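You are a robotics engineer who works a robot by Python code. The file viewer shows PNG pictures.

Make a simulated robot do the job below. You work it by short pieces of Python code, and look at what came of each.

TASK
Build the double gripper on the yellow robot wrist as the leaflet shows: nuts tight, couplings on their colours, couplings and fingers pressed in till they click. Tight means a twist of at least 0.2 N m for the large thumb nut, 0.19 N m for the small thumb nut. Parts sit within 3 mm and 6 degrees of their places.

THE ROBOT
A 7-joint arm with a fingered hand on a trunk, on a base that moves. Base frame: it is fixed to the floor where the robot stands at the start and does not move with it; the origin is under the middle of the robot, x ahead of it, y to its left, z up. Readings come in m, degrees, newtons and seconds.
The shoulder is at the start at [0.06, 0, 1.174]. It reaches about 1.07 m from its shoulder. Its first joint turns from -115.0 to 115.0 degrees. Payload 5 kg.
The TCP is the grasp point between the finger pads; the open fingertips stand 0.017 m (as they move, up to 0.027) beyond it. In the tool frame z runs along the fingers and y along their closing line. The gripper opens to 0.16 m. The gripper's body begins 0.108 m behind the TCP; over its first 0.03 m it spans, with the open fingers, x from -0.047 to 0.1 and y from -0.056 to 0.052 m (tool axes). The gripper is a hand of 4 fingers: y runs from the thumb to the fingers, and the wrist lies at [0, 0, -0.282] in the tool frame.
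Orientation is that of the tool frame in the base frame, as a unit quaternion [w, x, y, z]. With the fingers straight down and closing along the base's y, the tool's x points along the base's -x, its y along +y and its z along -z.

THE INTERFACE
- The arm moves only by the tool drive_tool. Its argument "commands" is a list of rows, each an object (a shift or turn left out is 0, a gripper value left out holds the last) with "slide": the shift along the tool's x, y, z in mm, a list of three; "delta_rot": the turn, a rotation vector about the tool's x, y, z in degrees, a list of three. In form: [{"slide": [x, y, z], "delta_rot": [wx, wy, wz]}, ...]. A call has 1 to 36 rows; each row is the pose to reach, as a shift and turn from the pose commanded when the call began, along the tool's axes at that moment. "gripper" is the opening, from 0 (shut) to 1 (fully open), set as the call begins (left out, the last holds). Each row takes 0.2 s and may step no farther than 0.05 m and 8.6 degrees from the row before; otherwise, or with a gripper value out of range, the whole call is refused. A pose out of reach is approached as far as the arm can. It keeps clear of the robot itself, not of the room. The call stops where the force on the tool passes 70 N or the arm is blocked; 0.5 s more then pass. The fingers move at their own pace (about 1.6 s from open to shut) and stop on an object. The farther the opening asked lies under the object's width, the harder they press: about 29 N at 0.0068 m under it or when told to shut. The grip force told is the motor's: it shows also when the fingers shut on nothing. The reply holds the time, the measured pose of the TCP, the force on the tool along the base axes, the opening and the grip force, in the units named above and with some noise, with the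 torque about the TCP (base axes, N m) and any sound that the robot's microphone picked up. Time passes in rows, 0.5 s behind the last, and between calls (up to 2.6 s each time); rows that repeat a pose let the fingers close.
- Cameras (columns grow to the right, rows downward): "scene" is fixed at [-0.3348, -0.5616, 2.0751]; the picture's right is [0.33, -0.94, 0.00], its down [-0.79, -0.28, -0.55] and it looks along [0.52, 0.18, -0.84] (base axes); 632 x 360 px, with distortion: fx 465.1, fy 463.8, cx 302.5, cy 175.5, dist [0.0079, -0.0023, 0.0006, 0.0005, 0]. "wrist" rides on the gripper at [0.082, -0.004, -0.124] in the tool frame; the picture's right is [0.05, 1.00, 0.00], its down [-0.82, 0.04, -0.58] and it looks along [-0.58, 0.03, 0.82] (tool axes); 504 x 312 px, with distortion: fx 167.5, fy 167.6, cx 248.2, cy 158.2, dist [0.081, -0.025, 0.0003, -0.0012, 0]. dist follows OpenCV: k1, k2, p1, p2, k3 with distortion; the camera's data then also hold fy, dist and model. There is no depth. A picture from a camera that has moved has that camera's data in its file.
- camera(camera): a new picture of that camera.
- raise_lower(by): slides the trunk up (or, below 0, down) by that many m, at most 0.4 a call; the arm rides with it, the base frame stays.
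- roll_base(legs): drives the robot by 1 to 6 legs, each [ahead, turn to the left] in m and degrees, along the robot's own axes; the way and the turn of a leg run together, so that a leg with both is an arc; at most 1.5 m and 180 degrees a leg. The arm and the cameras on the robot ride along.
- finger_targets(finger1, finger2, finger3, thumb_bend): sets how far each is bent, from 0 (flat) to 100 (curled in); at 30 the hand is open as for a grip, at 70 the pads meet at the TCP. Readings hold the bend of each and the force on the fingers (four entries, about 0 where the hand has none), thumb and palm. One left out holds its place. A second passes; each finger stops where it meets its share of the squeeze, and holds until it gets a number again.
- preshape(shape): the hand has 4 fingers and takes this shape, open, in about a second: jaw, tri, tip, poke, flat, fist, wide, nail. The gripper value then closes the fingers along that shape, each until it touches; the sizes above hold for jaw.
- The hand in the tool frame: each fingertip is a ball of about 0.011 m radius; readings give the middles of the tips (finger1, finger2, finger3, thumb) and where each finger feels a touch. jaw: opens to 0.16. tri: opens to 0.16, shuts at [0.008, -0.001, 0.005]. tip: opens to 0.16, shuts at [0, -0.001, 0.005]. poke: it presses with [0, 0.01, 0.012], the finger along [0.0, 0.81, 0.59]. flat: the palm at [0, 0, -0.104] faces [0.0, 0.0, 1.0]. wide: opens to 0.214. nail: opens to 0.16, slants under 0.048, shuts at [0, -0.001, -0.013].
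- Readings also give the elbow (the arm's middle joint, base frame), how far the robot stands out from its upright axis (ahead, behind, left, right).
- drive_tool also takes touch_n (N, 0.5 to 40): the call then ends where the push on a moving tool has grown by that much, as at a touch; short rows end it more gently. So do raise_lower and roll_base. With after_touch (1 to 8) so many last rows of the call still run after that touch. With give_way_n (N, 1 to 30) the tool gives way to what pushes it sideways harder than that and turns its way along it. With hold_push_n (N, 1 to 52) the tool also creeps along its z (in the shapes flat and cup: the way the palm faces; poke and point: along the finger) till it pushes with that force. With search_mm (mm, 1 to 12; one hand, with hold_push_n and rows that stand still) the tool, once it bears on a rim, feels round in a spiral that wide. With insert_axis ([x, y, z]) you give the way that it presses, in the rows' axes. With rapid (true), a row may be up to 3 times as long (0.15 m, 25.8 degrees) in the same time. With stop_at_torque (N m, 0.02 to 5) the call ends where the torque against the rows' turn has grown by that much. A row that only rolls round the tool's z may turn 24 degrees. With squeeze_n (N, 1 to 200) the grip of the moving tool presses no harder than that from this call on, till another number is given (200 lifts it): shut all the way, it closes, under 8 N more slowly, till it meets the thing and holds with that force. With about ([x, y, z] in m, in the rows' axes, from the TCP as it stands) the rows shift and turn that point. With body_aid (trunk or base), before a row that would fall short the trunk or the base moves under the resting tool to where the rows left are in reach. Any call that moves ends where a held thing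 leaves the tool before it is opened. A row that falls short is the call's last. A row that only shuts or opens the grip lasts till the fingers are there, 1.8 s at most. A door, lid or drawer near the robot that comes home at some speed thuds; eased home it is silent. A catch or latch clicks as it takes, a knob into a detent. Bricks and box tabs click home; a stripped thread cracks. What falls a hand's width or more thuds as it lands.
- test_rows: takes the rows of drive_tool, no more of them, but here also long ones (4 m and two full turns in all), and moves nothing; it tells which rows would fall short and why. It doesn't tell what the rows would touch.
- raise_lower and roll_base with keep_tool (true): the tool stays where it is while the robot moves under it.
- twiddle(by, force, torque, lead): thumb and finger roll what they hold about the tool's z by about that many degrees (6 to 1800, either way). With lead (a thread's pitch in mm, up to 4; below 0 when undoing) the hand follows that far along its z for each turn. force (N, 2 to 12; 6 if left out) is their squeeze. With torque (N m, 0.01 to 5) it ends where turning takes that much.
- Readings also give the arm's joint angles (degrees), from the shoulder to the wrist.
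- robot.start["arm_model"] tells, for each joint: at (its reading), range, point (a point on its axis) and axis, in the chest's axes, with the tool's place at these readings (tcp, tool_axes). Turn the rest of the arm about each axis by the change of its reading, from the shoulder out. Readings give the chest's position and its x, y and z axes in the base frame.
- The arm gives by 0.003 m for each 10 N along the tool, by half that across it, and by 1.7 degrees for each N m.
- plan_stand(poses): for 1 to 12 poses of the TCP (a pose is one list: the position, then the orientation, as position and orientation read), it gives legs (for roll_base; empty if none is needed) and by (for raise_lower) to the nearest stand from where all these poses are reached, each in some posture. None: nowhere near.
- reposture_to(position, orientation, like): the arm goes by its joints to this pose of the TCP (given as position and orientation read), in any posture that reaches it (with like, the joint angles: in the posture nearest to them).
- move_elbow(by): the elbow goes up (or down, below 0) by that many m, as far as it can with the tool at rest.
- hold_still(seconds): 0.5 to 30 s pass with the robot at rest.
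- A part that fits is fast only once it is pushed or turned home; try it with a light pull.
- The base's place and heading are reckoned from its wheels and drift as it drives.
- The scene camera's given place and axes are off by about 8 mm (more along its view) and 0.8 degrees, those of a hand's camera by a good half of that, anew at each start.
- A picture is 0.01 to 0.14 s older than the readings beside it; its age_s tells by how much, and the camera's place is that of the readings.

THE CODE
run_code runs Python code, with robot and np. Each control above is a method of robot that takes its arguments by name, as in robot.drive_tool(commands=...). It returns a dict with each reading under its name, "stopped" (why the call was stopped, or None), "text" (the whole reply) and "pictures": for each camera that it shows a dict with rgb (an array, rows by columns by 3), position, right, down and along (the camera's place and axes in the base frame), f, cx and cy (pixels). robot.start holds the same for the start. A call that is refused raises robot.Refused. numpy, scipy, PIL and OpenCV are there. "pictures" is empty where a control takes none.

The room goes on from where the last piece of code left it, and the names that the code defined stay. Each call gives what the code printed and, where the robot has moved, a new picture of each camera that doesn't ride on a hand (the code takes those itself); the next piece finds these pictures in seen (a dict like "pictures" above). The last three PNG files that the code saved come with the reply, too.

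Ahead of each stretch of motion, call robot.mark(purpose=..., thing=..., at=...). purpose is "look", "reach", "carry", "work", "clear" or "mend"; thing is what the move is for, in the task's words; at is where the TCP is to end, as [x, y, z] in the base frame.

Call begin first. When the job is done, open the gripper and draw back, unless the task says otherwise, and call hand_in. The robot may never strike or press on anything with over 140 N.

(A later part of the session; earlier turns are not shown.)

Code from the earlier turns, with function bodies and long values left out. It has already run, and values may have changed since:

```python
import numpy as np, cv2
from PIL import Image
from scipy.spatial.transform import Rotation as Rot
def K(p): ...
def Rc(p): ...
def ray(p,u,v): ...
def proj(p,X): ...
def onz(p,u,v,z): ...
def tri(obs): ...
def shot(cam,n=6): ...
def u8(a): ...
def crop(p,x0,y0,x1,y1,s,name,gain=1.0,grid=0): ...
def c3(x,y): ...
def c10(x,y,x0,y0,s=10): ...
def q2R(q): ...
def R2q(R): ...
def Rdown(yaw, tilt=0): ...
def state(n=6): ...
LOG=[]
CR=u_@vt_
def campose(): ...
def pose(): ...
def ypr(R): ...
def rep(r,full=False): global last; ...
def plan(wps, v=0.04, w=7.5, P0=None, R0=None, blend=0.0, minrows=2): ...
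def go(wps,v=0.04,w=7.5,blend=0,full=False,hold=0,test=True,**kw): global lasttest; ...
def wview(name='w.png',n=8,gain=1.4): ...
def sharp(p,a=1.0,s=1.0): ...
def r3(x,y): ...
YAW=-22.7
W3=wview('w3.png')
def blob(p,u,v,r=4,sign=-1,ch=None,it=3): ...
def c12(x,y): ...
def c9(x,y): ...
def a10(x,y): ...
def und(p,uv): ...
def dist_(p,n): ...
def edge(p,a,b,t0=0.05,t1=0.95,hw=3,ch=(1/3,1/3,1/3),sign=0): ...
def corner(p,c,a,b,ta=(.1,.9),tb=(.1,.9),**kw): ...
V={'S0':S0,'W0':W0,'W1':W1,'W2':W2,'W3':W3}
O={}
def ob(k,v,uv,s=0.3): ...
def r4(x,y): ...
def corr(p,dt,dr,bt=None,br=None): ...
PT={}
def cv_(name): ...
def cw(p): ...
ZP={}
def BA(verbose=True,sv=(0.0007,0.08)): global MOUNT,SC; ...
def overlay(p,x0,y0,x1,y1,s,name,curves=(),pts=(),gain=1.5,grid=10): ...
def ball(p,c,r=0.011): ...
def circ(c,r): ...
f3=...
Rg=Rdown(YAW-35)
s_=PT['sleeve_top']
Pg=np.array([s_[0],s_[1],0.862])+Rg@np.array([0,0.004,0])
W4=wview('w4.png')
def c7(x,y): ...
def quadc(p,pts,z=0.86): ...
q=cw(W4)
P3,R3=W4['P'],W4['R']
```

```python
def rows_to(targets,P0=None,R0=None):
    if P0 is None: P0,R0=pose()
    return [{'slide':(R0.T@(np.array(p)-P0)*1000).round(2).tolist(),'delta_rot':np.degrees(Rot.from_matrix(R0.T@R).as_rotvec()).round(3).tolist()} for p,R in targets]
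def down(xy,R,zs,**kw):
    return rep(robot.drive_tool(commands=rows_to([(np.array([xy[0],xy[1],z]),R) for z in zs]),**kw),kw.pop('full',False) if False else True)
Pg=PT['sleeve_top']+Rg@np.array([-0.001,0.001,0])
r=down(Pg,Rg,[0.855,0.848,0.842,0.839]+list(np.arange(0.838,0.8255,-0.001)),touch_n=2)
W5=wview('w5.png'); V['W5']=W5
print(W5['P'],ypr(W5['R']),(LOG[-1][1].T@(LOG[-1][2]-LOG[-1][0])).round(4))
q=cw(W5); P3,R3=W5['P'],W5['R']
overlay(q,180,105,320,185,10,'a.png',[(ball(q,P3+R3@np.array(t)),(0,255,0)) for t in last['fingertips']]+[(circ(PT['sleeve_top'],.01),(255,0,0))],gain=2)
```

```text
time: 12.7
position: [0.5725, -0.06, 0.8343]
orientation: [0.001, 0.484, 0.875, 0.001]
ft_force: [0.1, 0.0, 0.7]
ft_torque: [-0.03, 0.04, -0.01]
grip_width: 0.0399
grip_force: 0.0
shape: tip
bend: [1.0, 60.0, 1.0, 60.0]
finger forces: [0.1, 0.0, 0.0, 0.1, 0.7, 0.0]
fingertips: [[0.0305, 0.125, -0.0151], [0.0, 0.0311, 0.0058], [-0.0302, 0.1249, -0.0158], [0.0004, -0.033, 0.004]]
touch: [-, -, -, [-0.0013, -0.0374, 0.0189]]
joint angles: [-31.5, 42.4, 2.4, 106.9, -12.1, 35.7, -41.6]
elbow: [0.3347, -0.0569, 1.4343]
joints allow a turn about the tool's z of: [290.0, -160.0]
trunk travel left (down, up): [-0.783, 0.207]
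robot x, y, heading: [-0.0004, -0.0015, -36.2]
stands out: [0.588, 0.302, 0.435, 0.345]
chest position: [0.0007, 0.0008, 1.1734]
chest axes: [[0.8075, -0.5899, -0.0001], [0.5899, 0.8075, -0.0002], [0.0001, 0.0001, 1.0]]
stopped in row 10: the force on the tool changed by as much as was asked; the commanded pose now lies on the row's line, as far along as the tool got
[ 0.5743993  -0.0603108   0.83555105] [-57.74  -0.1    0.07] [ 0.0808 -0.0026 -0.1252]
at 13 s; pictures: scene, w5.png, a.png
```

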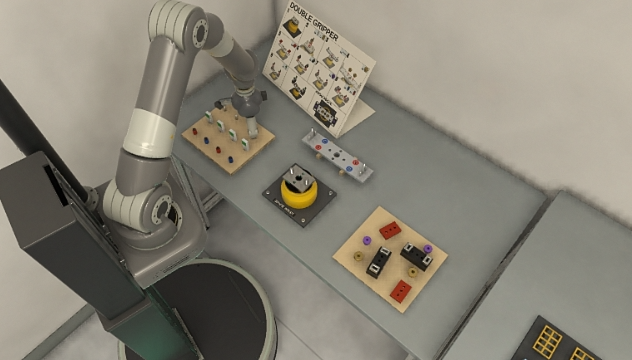

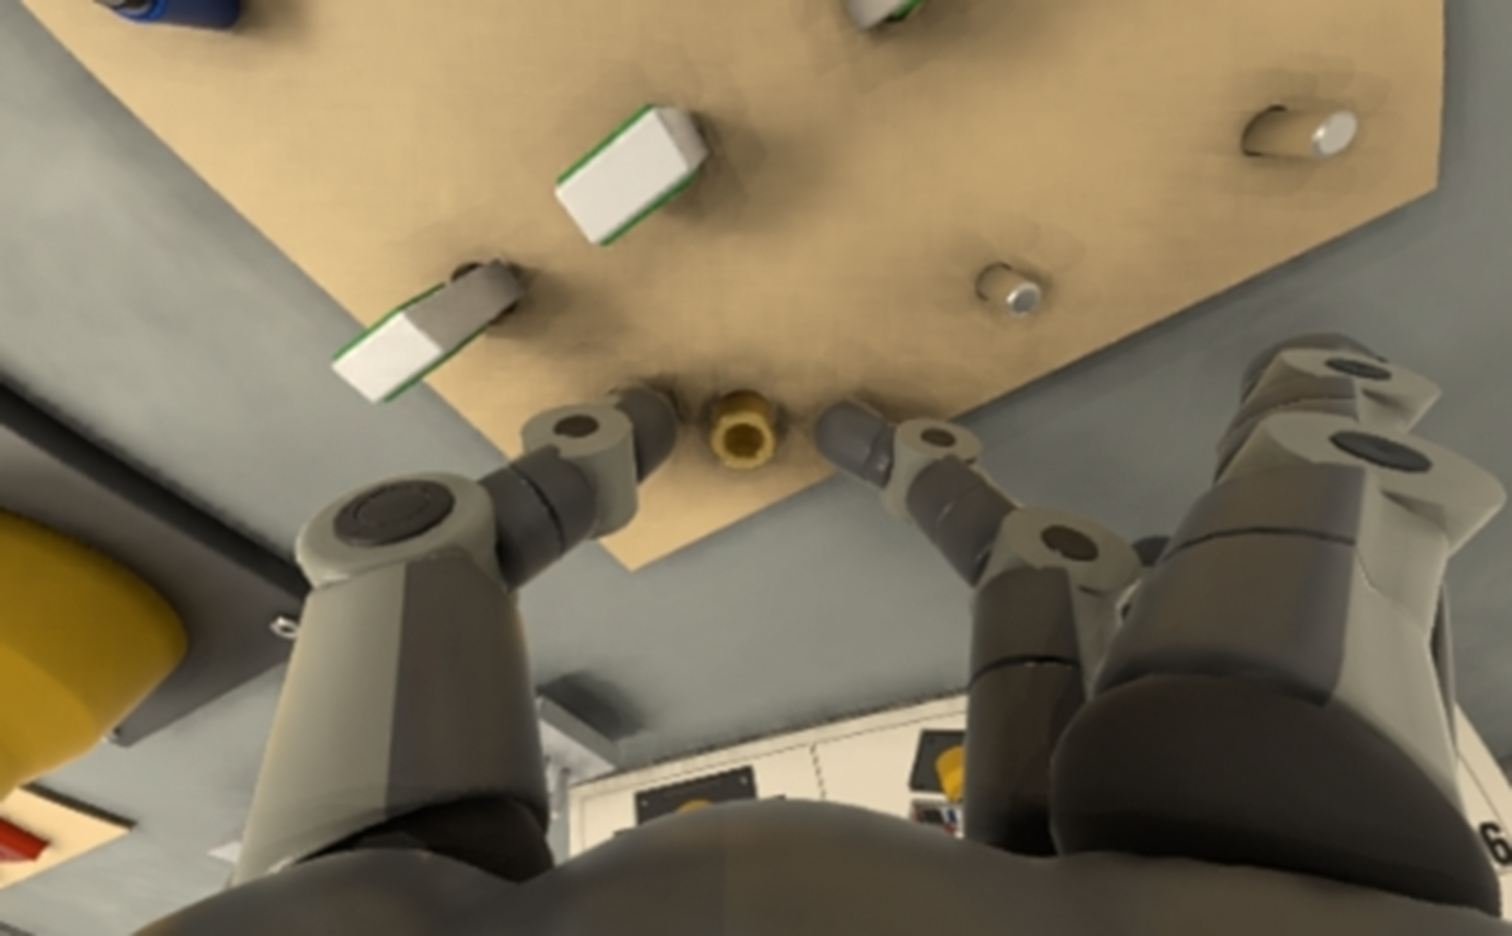

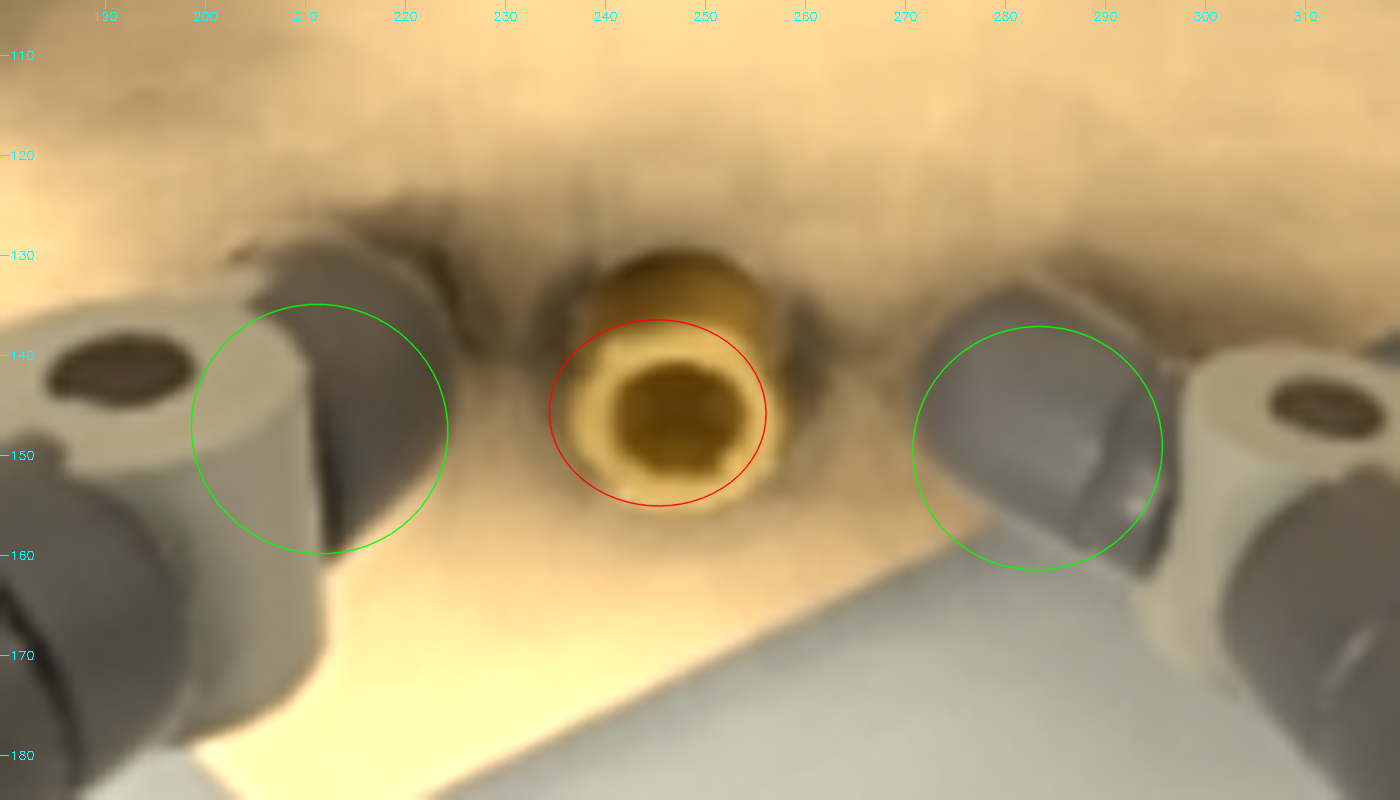

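```python
Wt=shot('wrist',8); print(Wt['position'],W5['position'],np.abs(Wt['rgb']-W5['rgb']).mean(), Wt['age_s'])
print(open('now.json').read()[:1500]); 
print(robot.test_rows(commands=[{'slide':[0,0,0]}])['text'])
P_,R_=np.array(last['position']),q2R(last['orientation']); print([(P_+R_@np.array(t)).round(4) for t in last['fingertips']])
q=[c3(1437,187),c3(633,572),c3(1445,10),c3(30,8)]
ob('tL_FL','W5',corner(W5,q[0],q[1],q[2],ta=(.03,.55),ch=(1,0,0),hw=2));ob('tL_FR','W5',corner(W5,q[1],q[0],q[3],ta=(.02,.22),tb=(.4,.95),ch=(1,0,0),hw=2))
ob('pinR_top','W5',blob(W5,*c3(1022,298),9,1,(-.5,0,1)));ob('pinL_top','W5',blob(W5,*c3(1334,134),12,1,(-.5,0,1)))
ob('sleeve_top','W5',c10(679,419,180,105))
def quad(p,pts,z,ch=(0,0,1),hw=2):
    cs=[corner(p,pts[i],pts[i-1],pts[(i+1)%4],ta=(.15,.85),tb=(.15,.85),ch=ch,hw=hw) for i in range(4)]
    return quadc(p,cs,z),cs
ob('wf0','W5',quad(W5,[c3(331,366),c3(407,312),c3(443,350),c3(375,402)],.86)[0]);ob('wf1','W5',quad(W5,[c3(555,191),c3(653,106),c3(693,167),c3(598,245)],.86)[0])
BA(verbose=['sleeve','tL','pin'],sv=(0.0015,0.15))
for n,l in zip(['W1','W2','W3','W4','W5'],[LOG[0],LOG[2],LOG[3],LOG[4],LOG[5]]):
    q=cv_(n); print(n,'fit cam in reading-tool frame',(l[1].T@(q['position']-l[0])*1e3).round(1),np.degrees(Rot.from_matrix(l[1].T@Rc(q)@CR.T).as_rotvec()).round(2),'given',(l[1].T@(l[2]-l[0])*1e3).round(1),np.degrees(Rot.from_matrix(l[1].T@l[3]@CR.T).as_rotvec()).round(2))
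```

```text
[0.527  0.007  0.9594] [0.527  0.007  0.9594] 0.30391324 0.099
{"scene": "pics/151_scene"}
every row is in reach
fingertips at the last pose, as now bent (base frame): [[0.663, 0.032, 0.849], [0.599, -0.043, 0.828], [0.695, -0.018, 0.849], [0.545, -0.077, 0.829]]
[array([0.6621, 0.0323, 0.8497]), array([ 0.5989, -0.0435,  0.8286]), array([ 0.6943, -0.0192,  0.8505]), array([ 0.5443, -0.0772,  0.8302])]
cost 27.7 mount mm [-0.5  1.9  1.5] +- [1.9 2.1 2.2] deg [-0.03 -0.09  0.27] +- [0.17 0.17 0.18] tool-frame mm [-2.4 -0.4  0.1]
S0 27 rms 0.2   []
W0 22 rms 0.23 [ 1.  -1.7  0.4] [-0.04  0.03 -0.41] [('scBL', [-0.5, -0.7])]
W1 28 rms 0.1 [0.7 0.5 0.3] [ 0.04 -0.04 -0.  ] []
W2 2 rms 0.03 [0.5 0.9 0.3] [ 0.07 -0.05  0.  ] []
W3 16 rms 0.14 [-0.4  0.2 -0.4] [-0.03  0.04  0.04] []
W4 7 rms 0.21 [-0.2  0.   0.4] [0.02 0.   0.06] []
W5 7 rms 0.26 [-0.9 -1.2 -1. ] [-0.08  0.   -0.05] []
tL_NL [0.481  0.1683 0.8136] [2.2 2.3 2.9]
tL_FL [0.6744 0.0845 0.8136] [2.2 2.2 2.9]
tL_FR [ 0.5746 -0.1457  0.8136] [2.1 2.  2.9]
sleeve_top [ 0.572  -0.0621  0.8273] [2. 2. 3.]
pinR_top [0.6034 0.0113 0.8296] [2.1 2.  3.1]
pinL_top [0.6287 0.0669 0.8297] [2.2 2.1 3.1]
W1 fit cam in reading-tool frame [  78.    -6.5 -125.2] [-0.34 -0.17  0.07] given [  80.8   -7.  -124.9] [-0.21 -0.14 -0.22]
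W2 fit cam in reading-tool frame [  78.8   -5.8 -124.1] [-0.21 -0.15  0.13] given [  81.3   -6.5 -124. ] [-0.05 -0.13 -0.19]
W3 fit cam in reading-tool frame [  78.5   -4.4 -124.5] [-0.04 -0.1   0.2 ] given [  80.4   -4.  -125.2] [ 0.   -0.12 -0.06]
W4 fit cam in reading-tool frame [  78.3   -5.4 -125.3] [-0.03 -0.11  0.08] given [  80.5   -4.9 -125. ] [ 0.06 -0.11 -0.15]
W5 fit cam in reading-tool frame [  77.9   -4.3 -124.1] [ 0.05 -0.14  0.17] given [  80.8   -2.6 -125.2] [ 0.09 -0.06 -0.16]
at 13 s; pictures: scene
```

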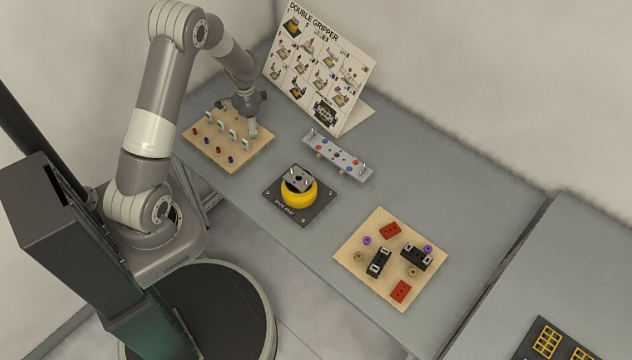

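```python
CT=np.array([0.0808,-0.005,-0.1249]); CR=Rot.from_rotvec(np.radians([0,-0.11,-0.15])).as_matrix()@CR
def fuse(l):
    P_,R_,c,Rcam,_=l; R2=Rcam@CR.T; P2=c-R2@CT
    return (P_+P2)/2,Rot.from_matrix([R_,R2,R2]).mean().as_matrix()
def pose(): return fuse(LOG[-1])
def setpose(W,P,R):
    W['P'],W['R']=P,R; W['position']=P+R@CT; W['right'],W['down'],W['along']=(R@CR).T; return W
for n,l in zip(['W1','W2','W3','W4','W5'],[LOG[0],LOG[2],LOG[3],LOG[4],LOG[5]]): setpose(V[n],*fuse(l))
def wview(name='w.png',n=8,gain=1.4,key=None):
    W=setpose(shot('wrist',n),*pose()); W['last']=last
    if name: Image.fromarray(u8(W['rgb']*gain)).resize((1512,936),Image.LANCZOS).save(name)
    if key: V[key]=W
    return W
ZP['trayL']=(W5['P'][2]-0.0189+0.0002,0.0005)
BA(verbose=['sleeve','tL','pin','fl','wf'],sv=(0.0006,0.1))
def toolcam(W):
    q=dict(W); setpose(q,np.zeros(3),np.eye(3)); return cw(q)
q=toolcam(W5); print('cam in tool',q['position'])
zs=0.0189-(PT['sleeve_top'][2]-PT['tL_FL'][2]); print(onz(q,*O['sleeve_top']['W5'][:2],zs))
overlay(q,180,105,320,185,10,'a.png',[(ball(q,np.array(t)),(0,255,0)) for t in last['fingertips']],[(np.array([-0.0013,-0.0374,0.0189]),(255,0,0))],gain=2)
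```

```text
cost 29.5 mount mm [0.  3.1 0.9] +- [1.2 1.1 1. ] deg [-0.05 -0.09  0.33] +- [0.13 0.13 0.14] tool-frame mm [-3.1  0.2 -1.1]
S0 27 rms 0.2   []
W0 22 rms 0.23 [ 1.  -2.7  0.1] [-0.04  0.02 -0.4 ] [('scBL', [-0.5, -0.7])]
W1 28 rms 0.1 [0.3 0.2 0. ] [ 0.06 -0.05  0.01] []
W2 2 rms 0.04 [0.2 0.1 0. ] [ 0.03 -0.03  0.  ] []
W3 16 rms 0.14 [-0.2  0.1 -0.2] [-0.02  0.04 -0.  ] []
W4 7 rms 0.21 [-0.2  0.1  0.7] [ 0.02 -0.01  0.05] []
W5 7 rms 0.26 [-0.  -0.4 -0.5] [-0.06  0.01 -0.04] []
tL_NL [0.482  0.1679 0.8156] [1.5 1.4 0.5]
tL_FL [0.6749 0.084  0.8156] [1.3 1.3 0.5]
tL_FR [ 0.5752 -0.1454  0.8156] [1.3 1.3 0.5]
fl_c [ 0.3837 -0.296   0.9003] [1.5 1.4 1.5]
fl_n [ 0.3651 -0.2877  0.9003] [1.5 1.4 1.5]
fl_f [ 0.4026 -0.3039  0.9003] [1.5 1.4 1.5]
sleeve_top [ 0.5726 -0.0621  0.8291] [1.2 1.2 1.1]
pinR_top [0.604  0.0111 0.8316] [1.3 1.2 1.3]
pinL_top [0.6293 0.0665 0.8317] [1.4 1.3 1.3]
wf0 [ 0.4927 -0.0709  0.8619] [1.2 1.2 0.9]
wf1 [ 0.5166 -0.0162  0.862 ] [1.2 1.1 0.9]
wf2 [0.5404 0.0386 0.8619] [1.2 1.2 0.9]
wf3 [0.5644 0.0935 0.8619] [1.2 1.3 0.9]
cam in tool [ 0.07772762 -0.00483164 -0.12596196]
[-0.00214474 -0.00162558  0.00541295]
at 13 s; pictures: a.png
```

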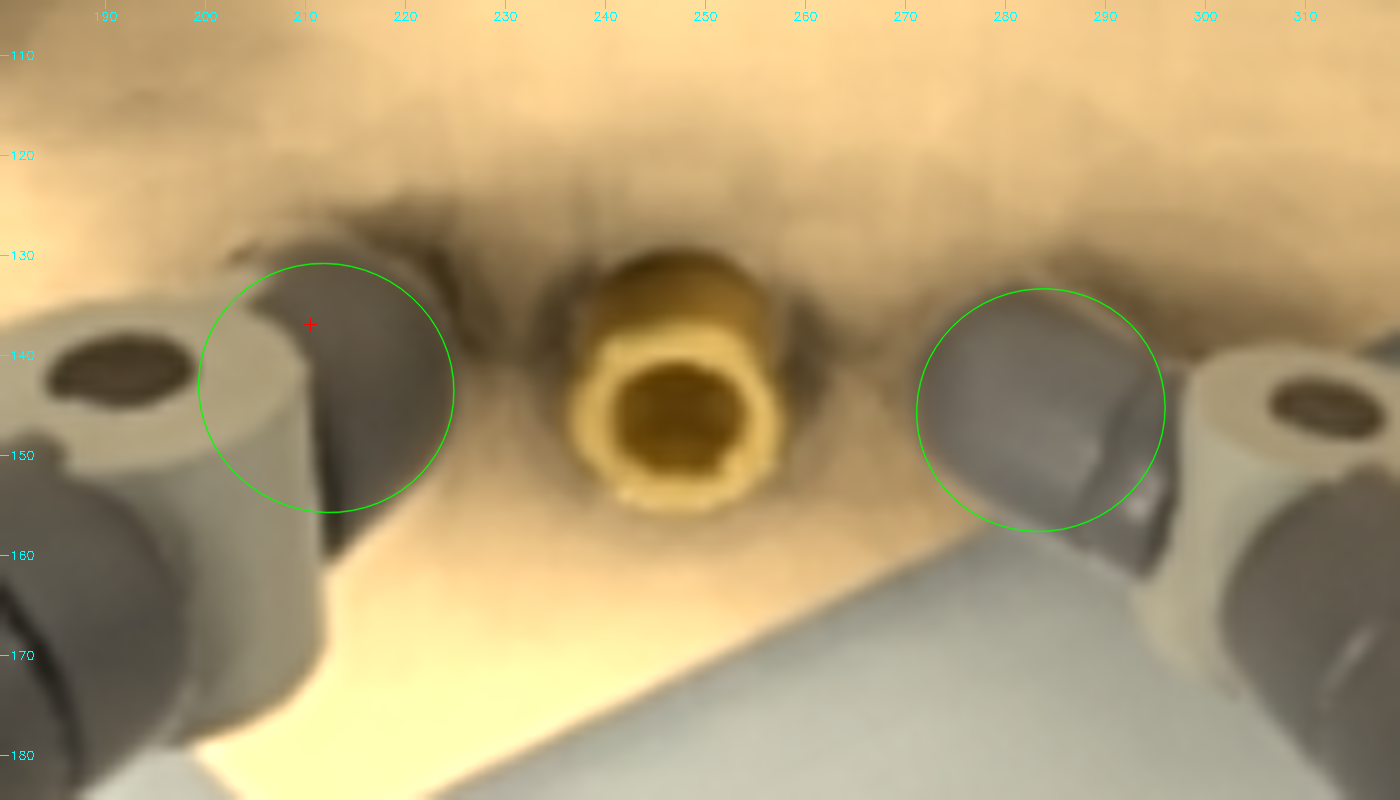

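```python
def rep(r,full=False):
    global last; last=r
    c,Rcam=campose(); LOG.append((np.array(r['position']),q2R(r['orientation']),c,Rcam,np.array(r['ft_force'])))
    P,R=pose()
    if full: print(r['text'])
    else:
        print('t',r['time'],'P',P.round(4),'ypr',ypr(R),'F',r['ft_force'],'T',r['ft_torque'],'w',r['grip_width'],'gf',r['grip_force'],'J',r['joint angles'])
        print('   tips',r['fingertips'][1],r['fingertips'][3],'ff',r['finger forces'])
        skip=tuple(k+':' for k in robot.start.keys())+('joints allow',)
        for ln in r['text'].split('\n'):
            if not ln.startswith(skip): print('   ',ln)
    return r
def slide(rows,**kw): return rep(robot.drive_tool(commands=[{'slide':[float(x) for x in a]} for a in rows],**kw))
r=slide([[-2,-0.5,0]]*5,gripper=0,squeeze_n=8)
W6=wview('w6.png'); crop(W6,180,105,320,185,10,'a.png',2,10);
```

```text
t 14.1 P [ 0.5733 -0.0613  0.834 ] ypr [-5.793e+01  3.000e-02  9.000e-02] F [0.0, -0.1, 0.1] T [0.02, 0.01, 0.0] w 0.0155 gf 8.5 J [-31.3, 42.3, 2.4, 106.9, -12.1, 35.7, -41.8]
   tips [-0.0001, 0.019, 0.0063] [-0.0001, -0.0209, 0.0036] ff [0.0, 2.0, 0.0, 0.0, 1.9, 0.0]
    mean force: [-0.37, -0.04, 0.36]
    touch: [-, [-0.0017, 0.0111, 0.0072], -, [-0.0019, -0.0087, 0.0065]]
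at 14 s; pictures: scene, w6.png, a.png
```

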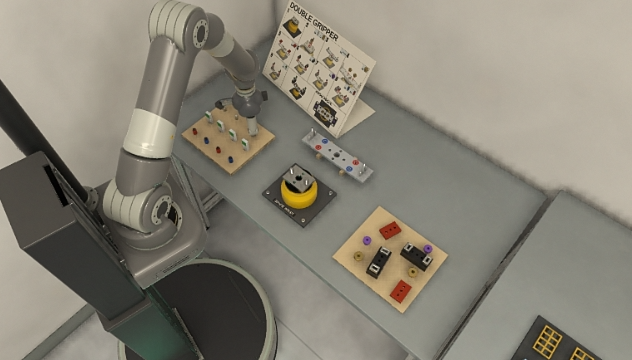

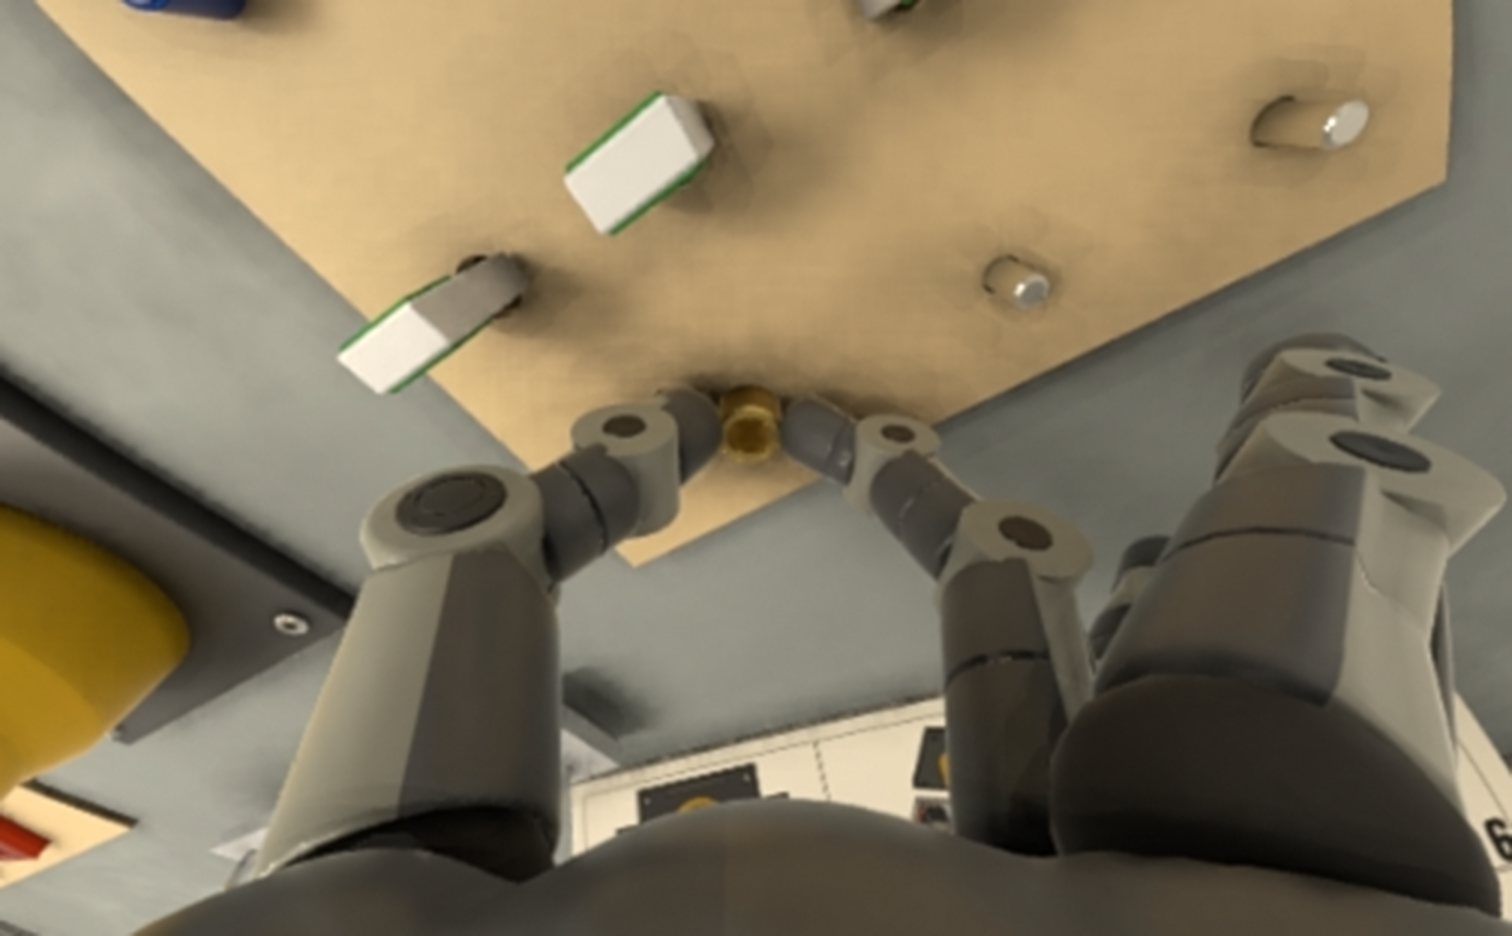

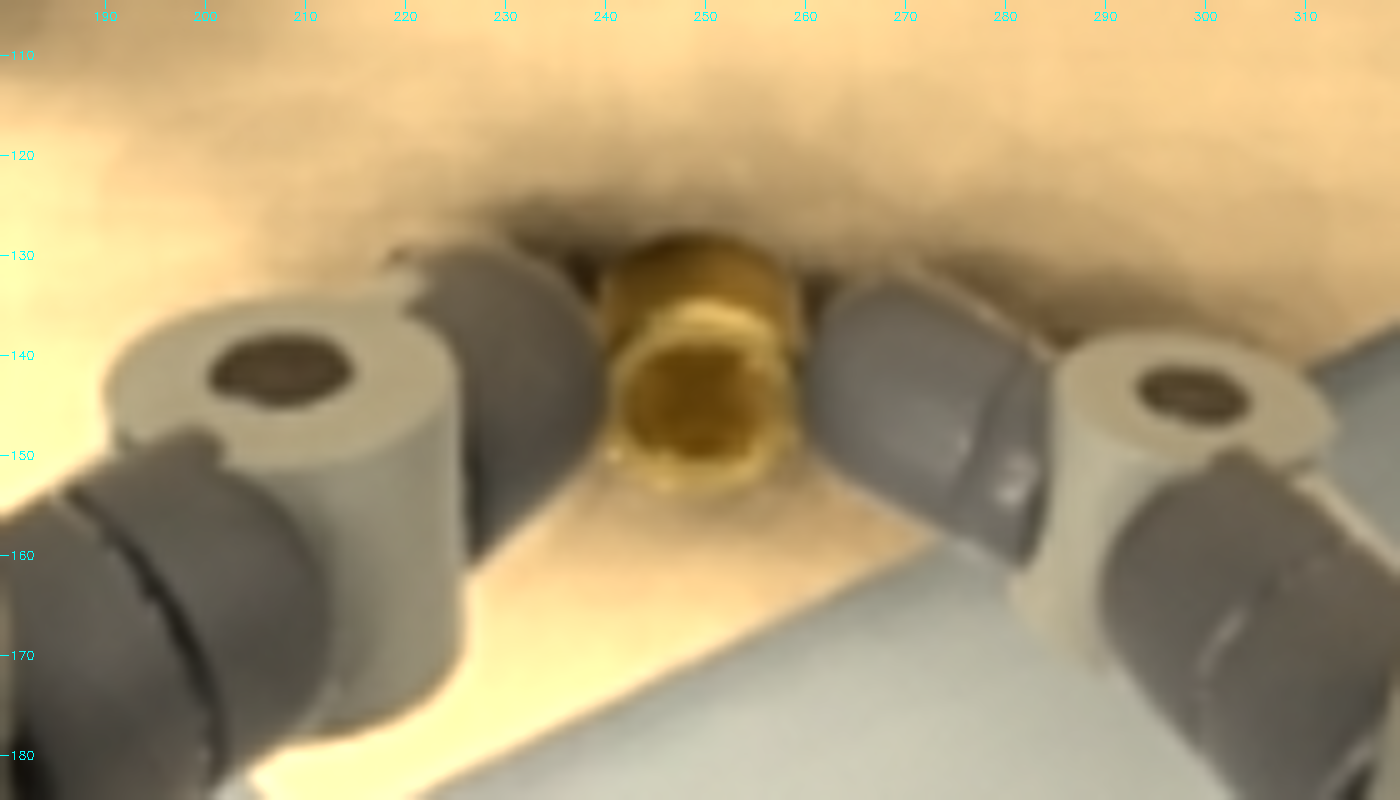

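```python
robot.mark(purpose='carry',thing='brass sleeve',at=[0.384,-0.296,0.92])
r=slide([[0,0,0],[0,0,-2],[0,0,-6],[0,0,-13],[0,0,-22],[0,0,-35],[0,0,-50]])
W7=wview('w7.png'); crop(W7,180,95,320,175,10,'a.png',2,10);
```

```text
t 16.0 P [ 0.5733 -0.0623  0.8834] ypr [-5.789e+01 -3.000e-02  1.800e-01] F [-0.7, -0.1, -0.2] T [0.03, -0.01, -0.03] w 0.0167 gf 7.8 J [-30.8, 36.6, 2.9, 107.6, -13.5, 41.5, -43.7]
   tips [-0.0001, 0.0177, 0.0064] [0.0003, -0.0188, 0.0046] ff [0.1, 6.3, 0.0, 0.0, 6.0, 0.1]
    touch: [-, [-0.002, 0.0107, 0.0055], -, [-0.0023, -0.0087, 0.0067]]
at 16 s; pictures: scene, w7.png, a.png
```

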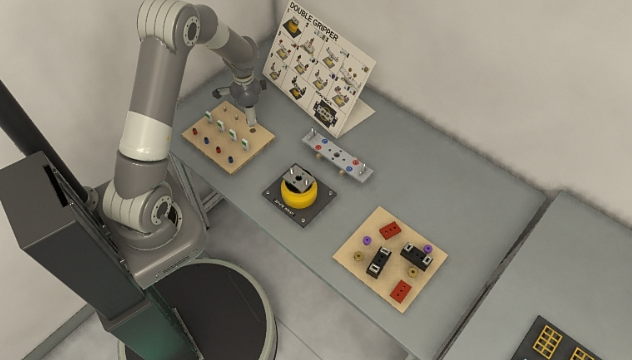

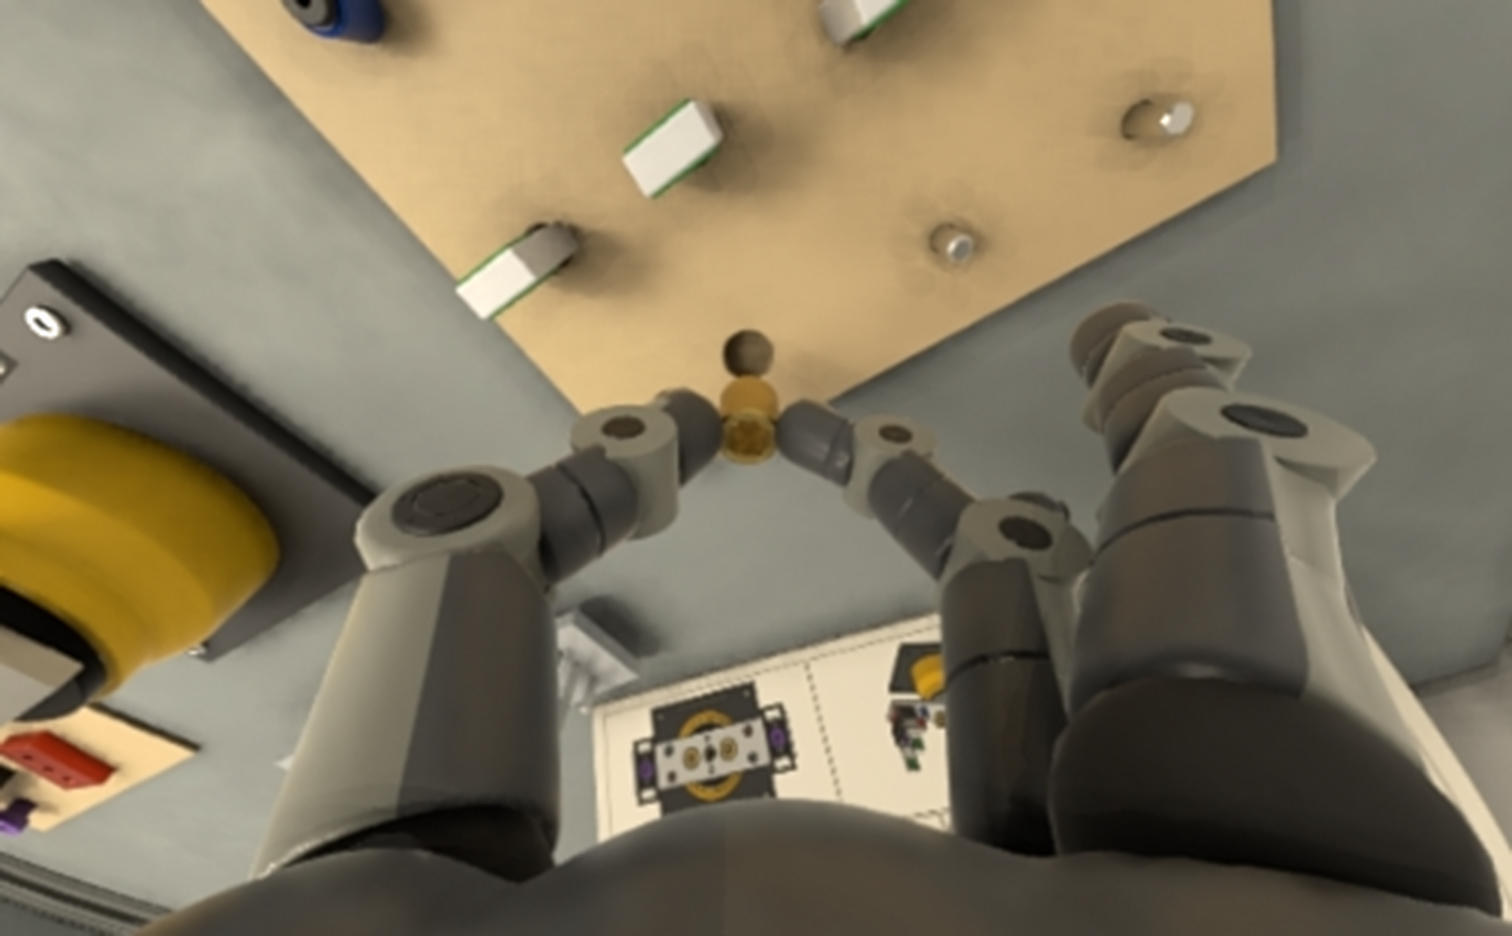

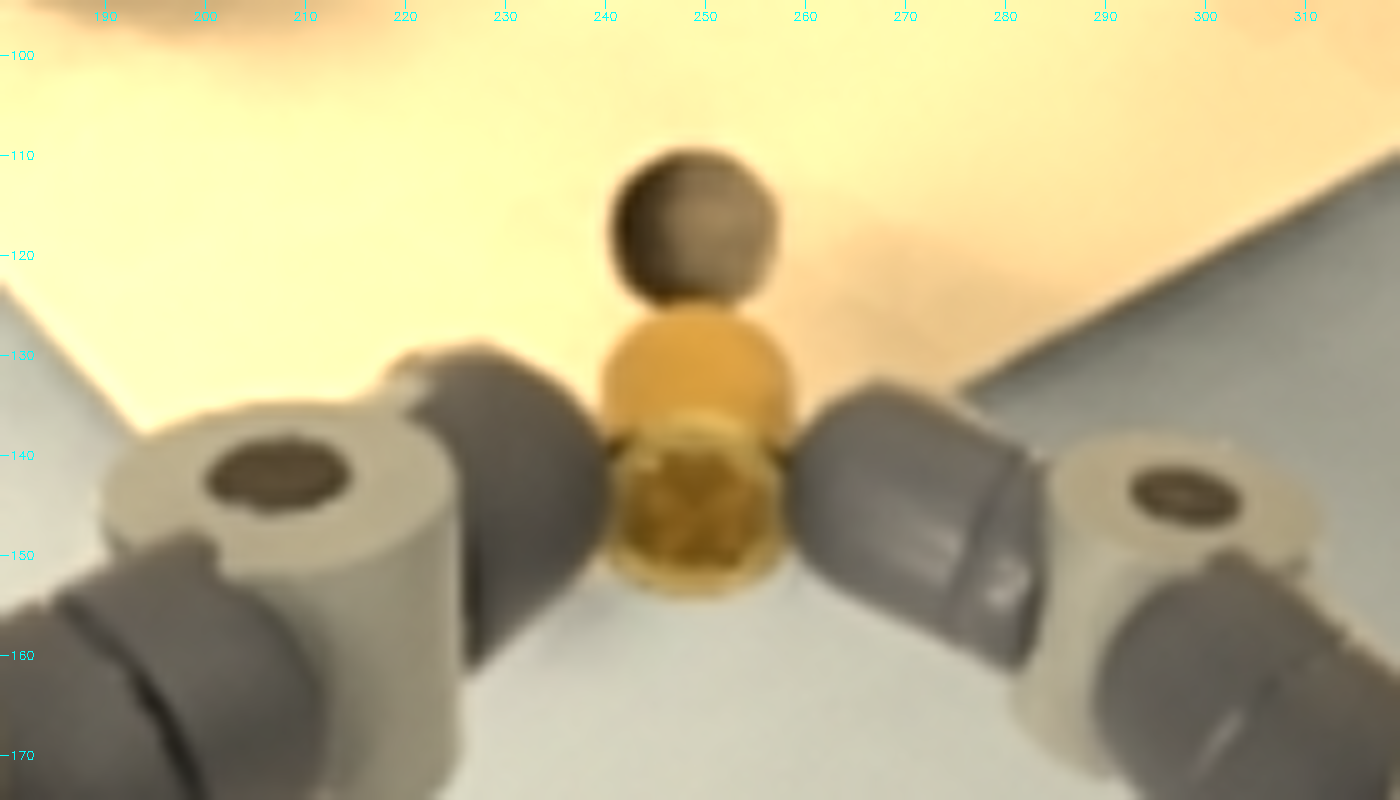

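```python
print(last['fingertips'],last['bend'])
V['W7']=W7
q=[c3(1277,160),c3(655,490),c3(1272,10),c3(208,8)]
ob('tL_FL','W7',corner(W7,q[0],q[1],q[2],ta=(.03,.55),ch=(1,0,0),hw=2))
ob('pinR_top','W7',blob(W7,*c3(958,246),7,1,(-.5,0,1)),.4);ob('pinL_top','W7',blob(W7,*c3(1177,118),9,1,(-.5,0,1)),.4)
ob('wf0','W7',quad(W7,[c3(457,288),c3(513,248),c3(541,279),c3(485,320)],.86)[0]);ob('wf1','W7',quad(W7,[c3(622,159),c3(690,100),c3(718,143),c3(651,198)],.86)[0])
ob('scNL','W7',blob(W7,*c3(44,322),11,1),.6)
Rf=Rdown(YAW-90); f_=PT['fl_c']
r=go([(np.array([0.53,-0.11,0.965]),Rdown(YAW-47)),(np.array([f_[0],f_[1],0.975]),Rf)],blend=1.5,v=0.035)
print(lasttest['text'],last['fingertips'])
W8=wview('w8.png',key='W8'); crop(W8,160,60,340,175,9,'a.png',1.7,10);
```

```text
[[0.0303, 0.0956, 0.0052], [-0.0001, 0.0177, 0.0064], [-0.0304, 0.0954, 0.005], [0.0003, -0.0188, 0.0046]] [27.0, 66.0, 27.0, 66.0]
t 18.8 P [ 0.3851 -0.2972  0.9728] ypr [-1.1256e+02  2.1000e-01 -3.0000e-02] F [0.2, 1.3, 0.1] T [0.01, 0.05, -0.03] w 0.0163 gf 3.5 J [-9.9, 16.7, -13.1, 124.3, -5.9, 46.3, -33.1]
   tips [0.0004, 0.0189, 0.0061] [0.0004, -0.0207, 0.0037] ff [0.1, 3.2, 0.0, 0.0, 3.0, 0.0]
    touch: [-, [-0.0015, 0.0103, 0.0056], -, [-0.0019, -0.0083, 0.0058]]
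every row is in reach
fingertips at the last pose, as now bent (base frame): [[0.484, -0.305, 0.969], [0.401, -0.303, 0.968], [0.461, -0.361, 0.969], [0.367, -0.289, 0.97]] [[0.0306, 0.1038, 0.0002], [0.0004, 0.0189, 0.0061], [-0.0296, 0.1043, 0.0005], [0.0004, -0.0207, 0.0037]]
at 19 s; pictures: scene, w8.png, a.png
```

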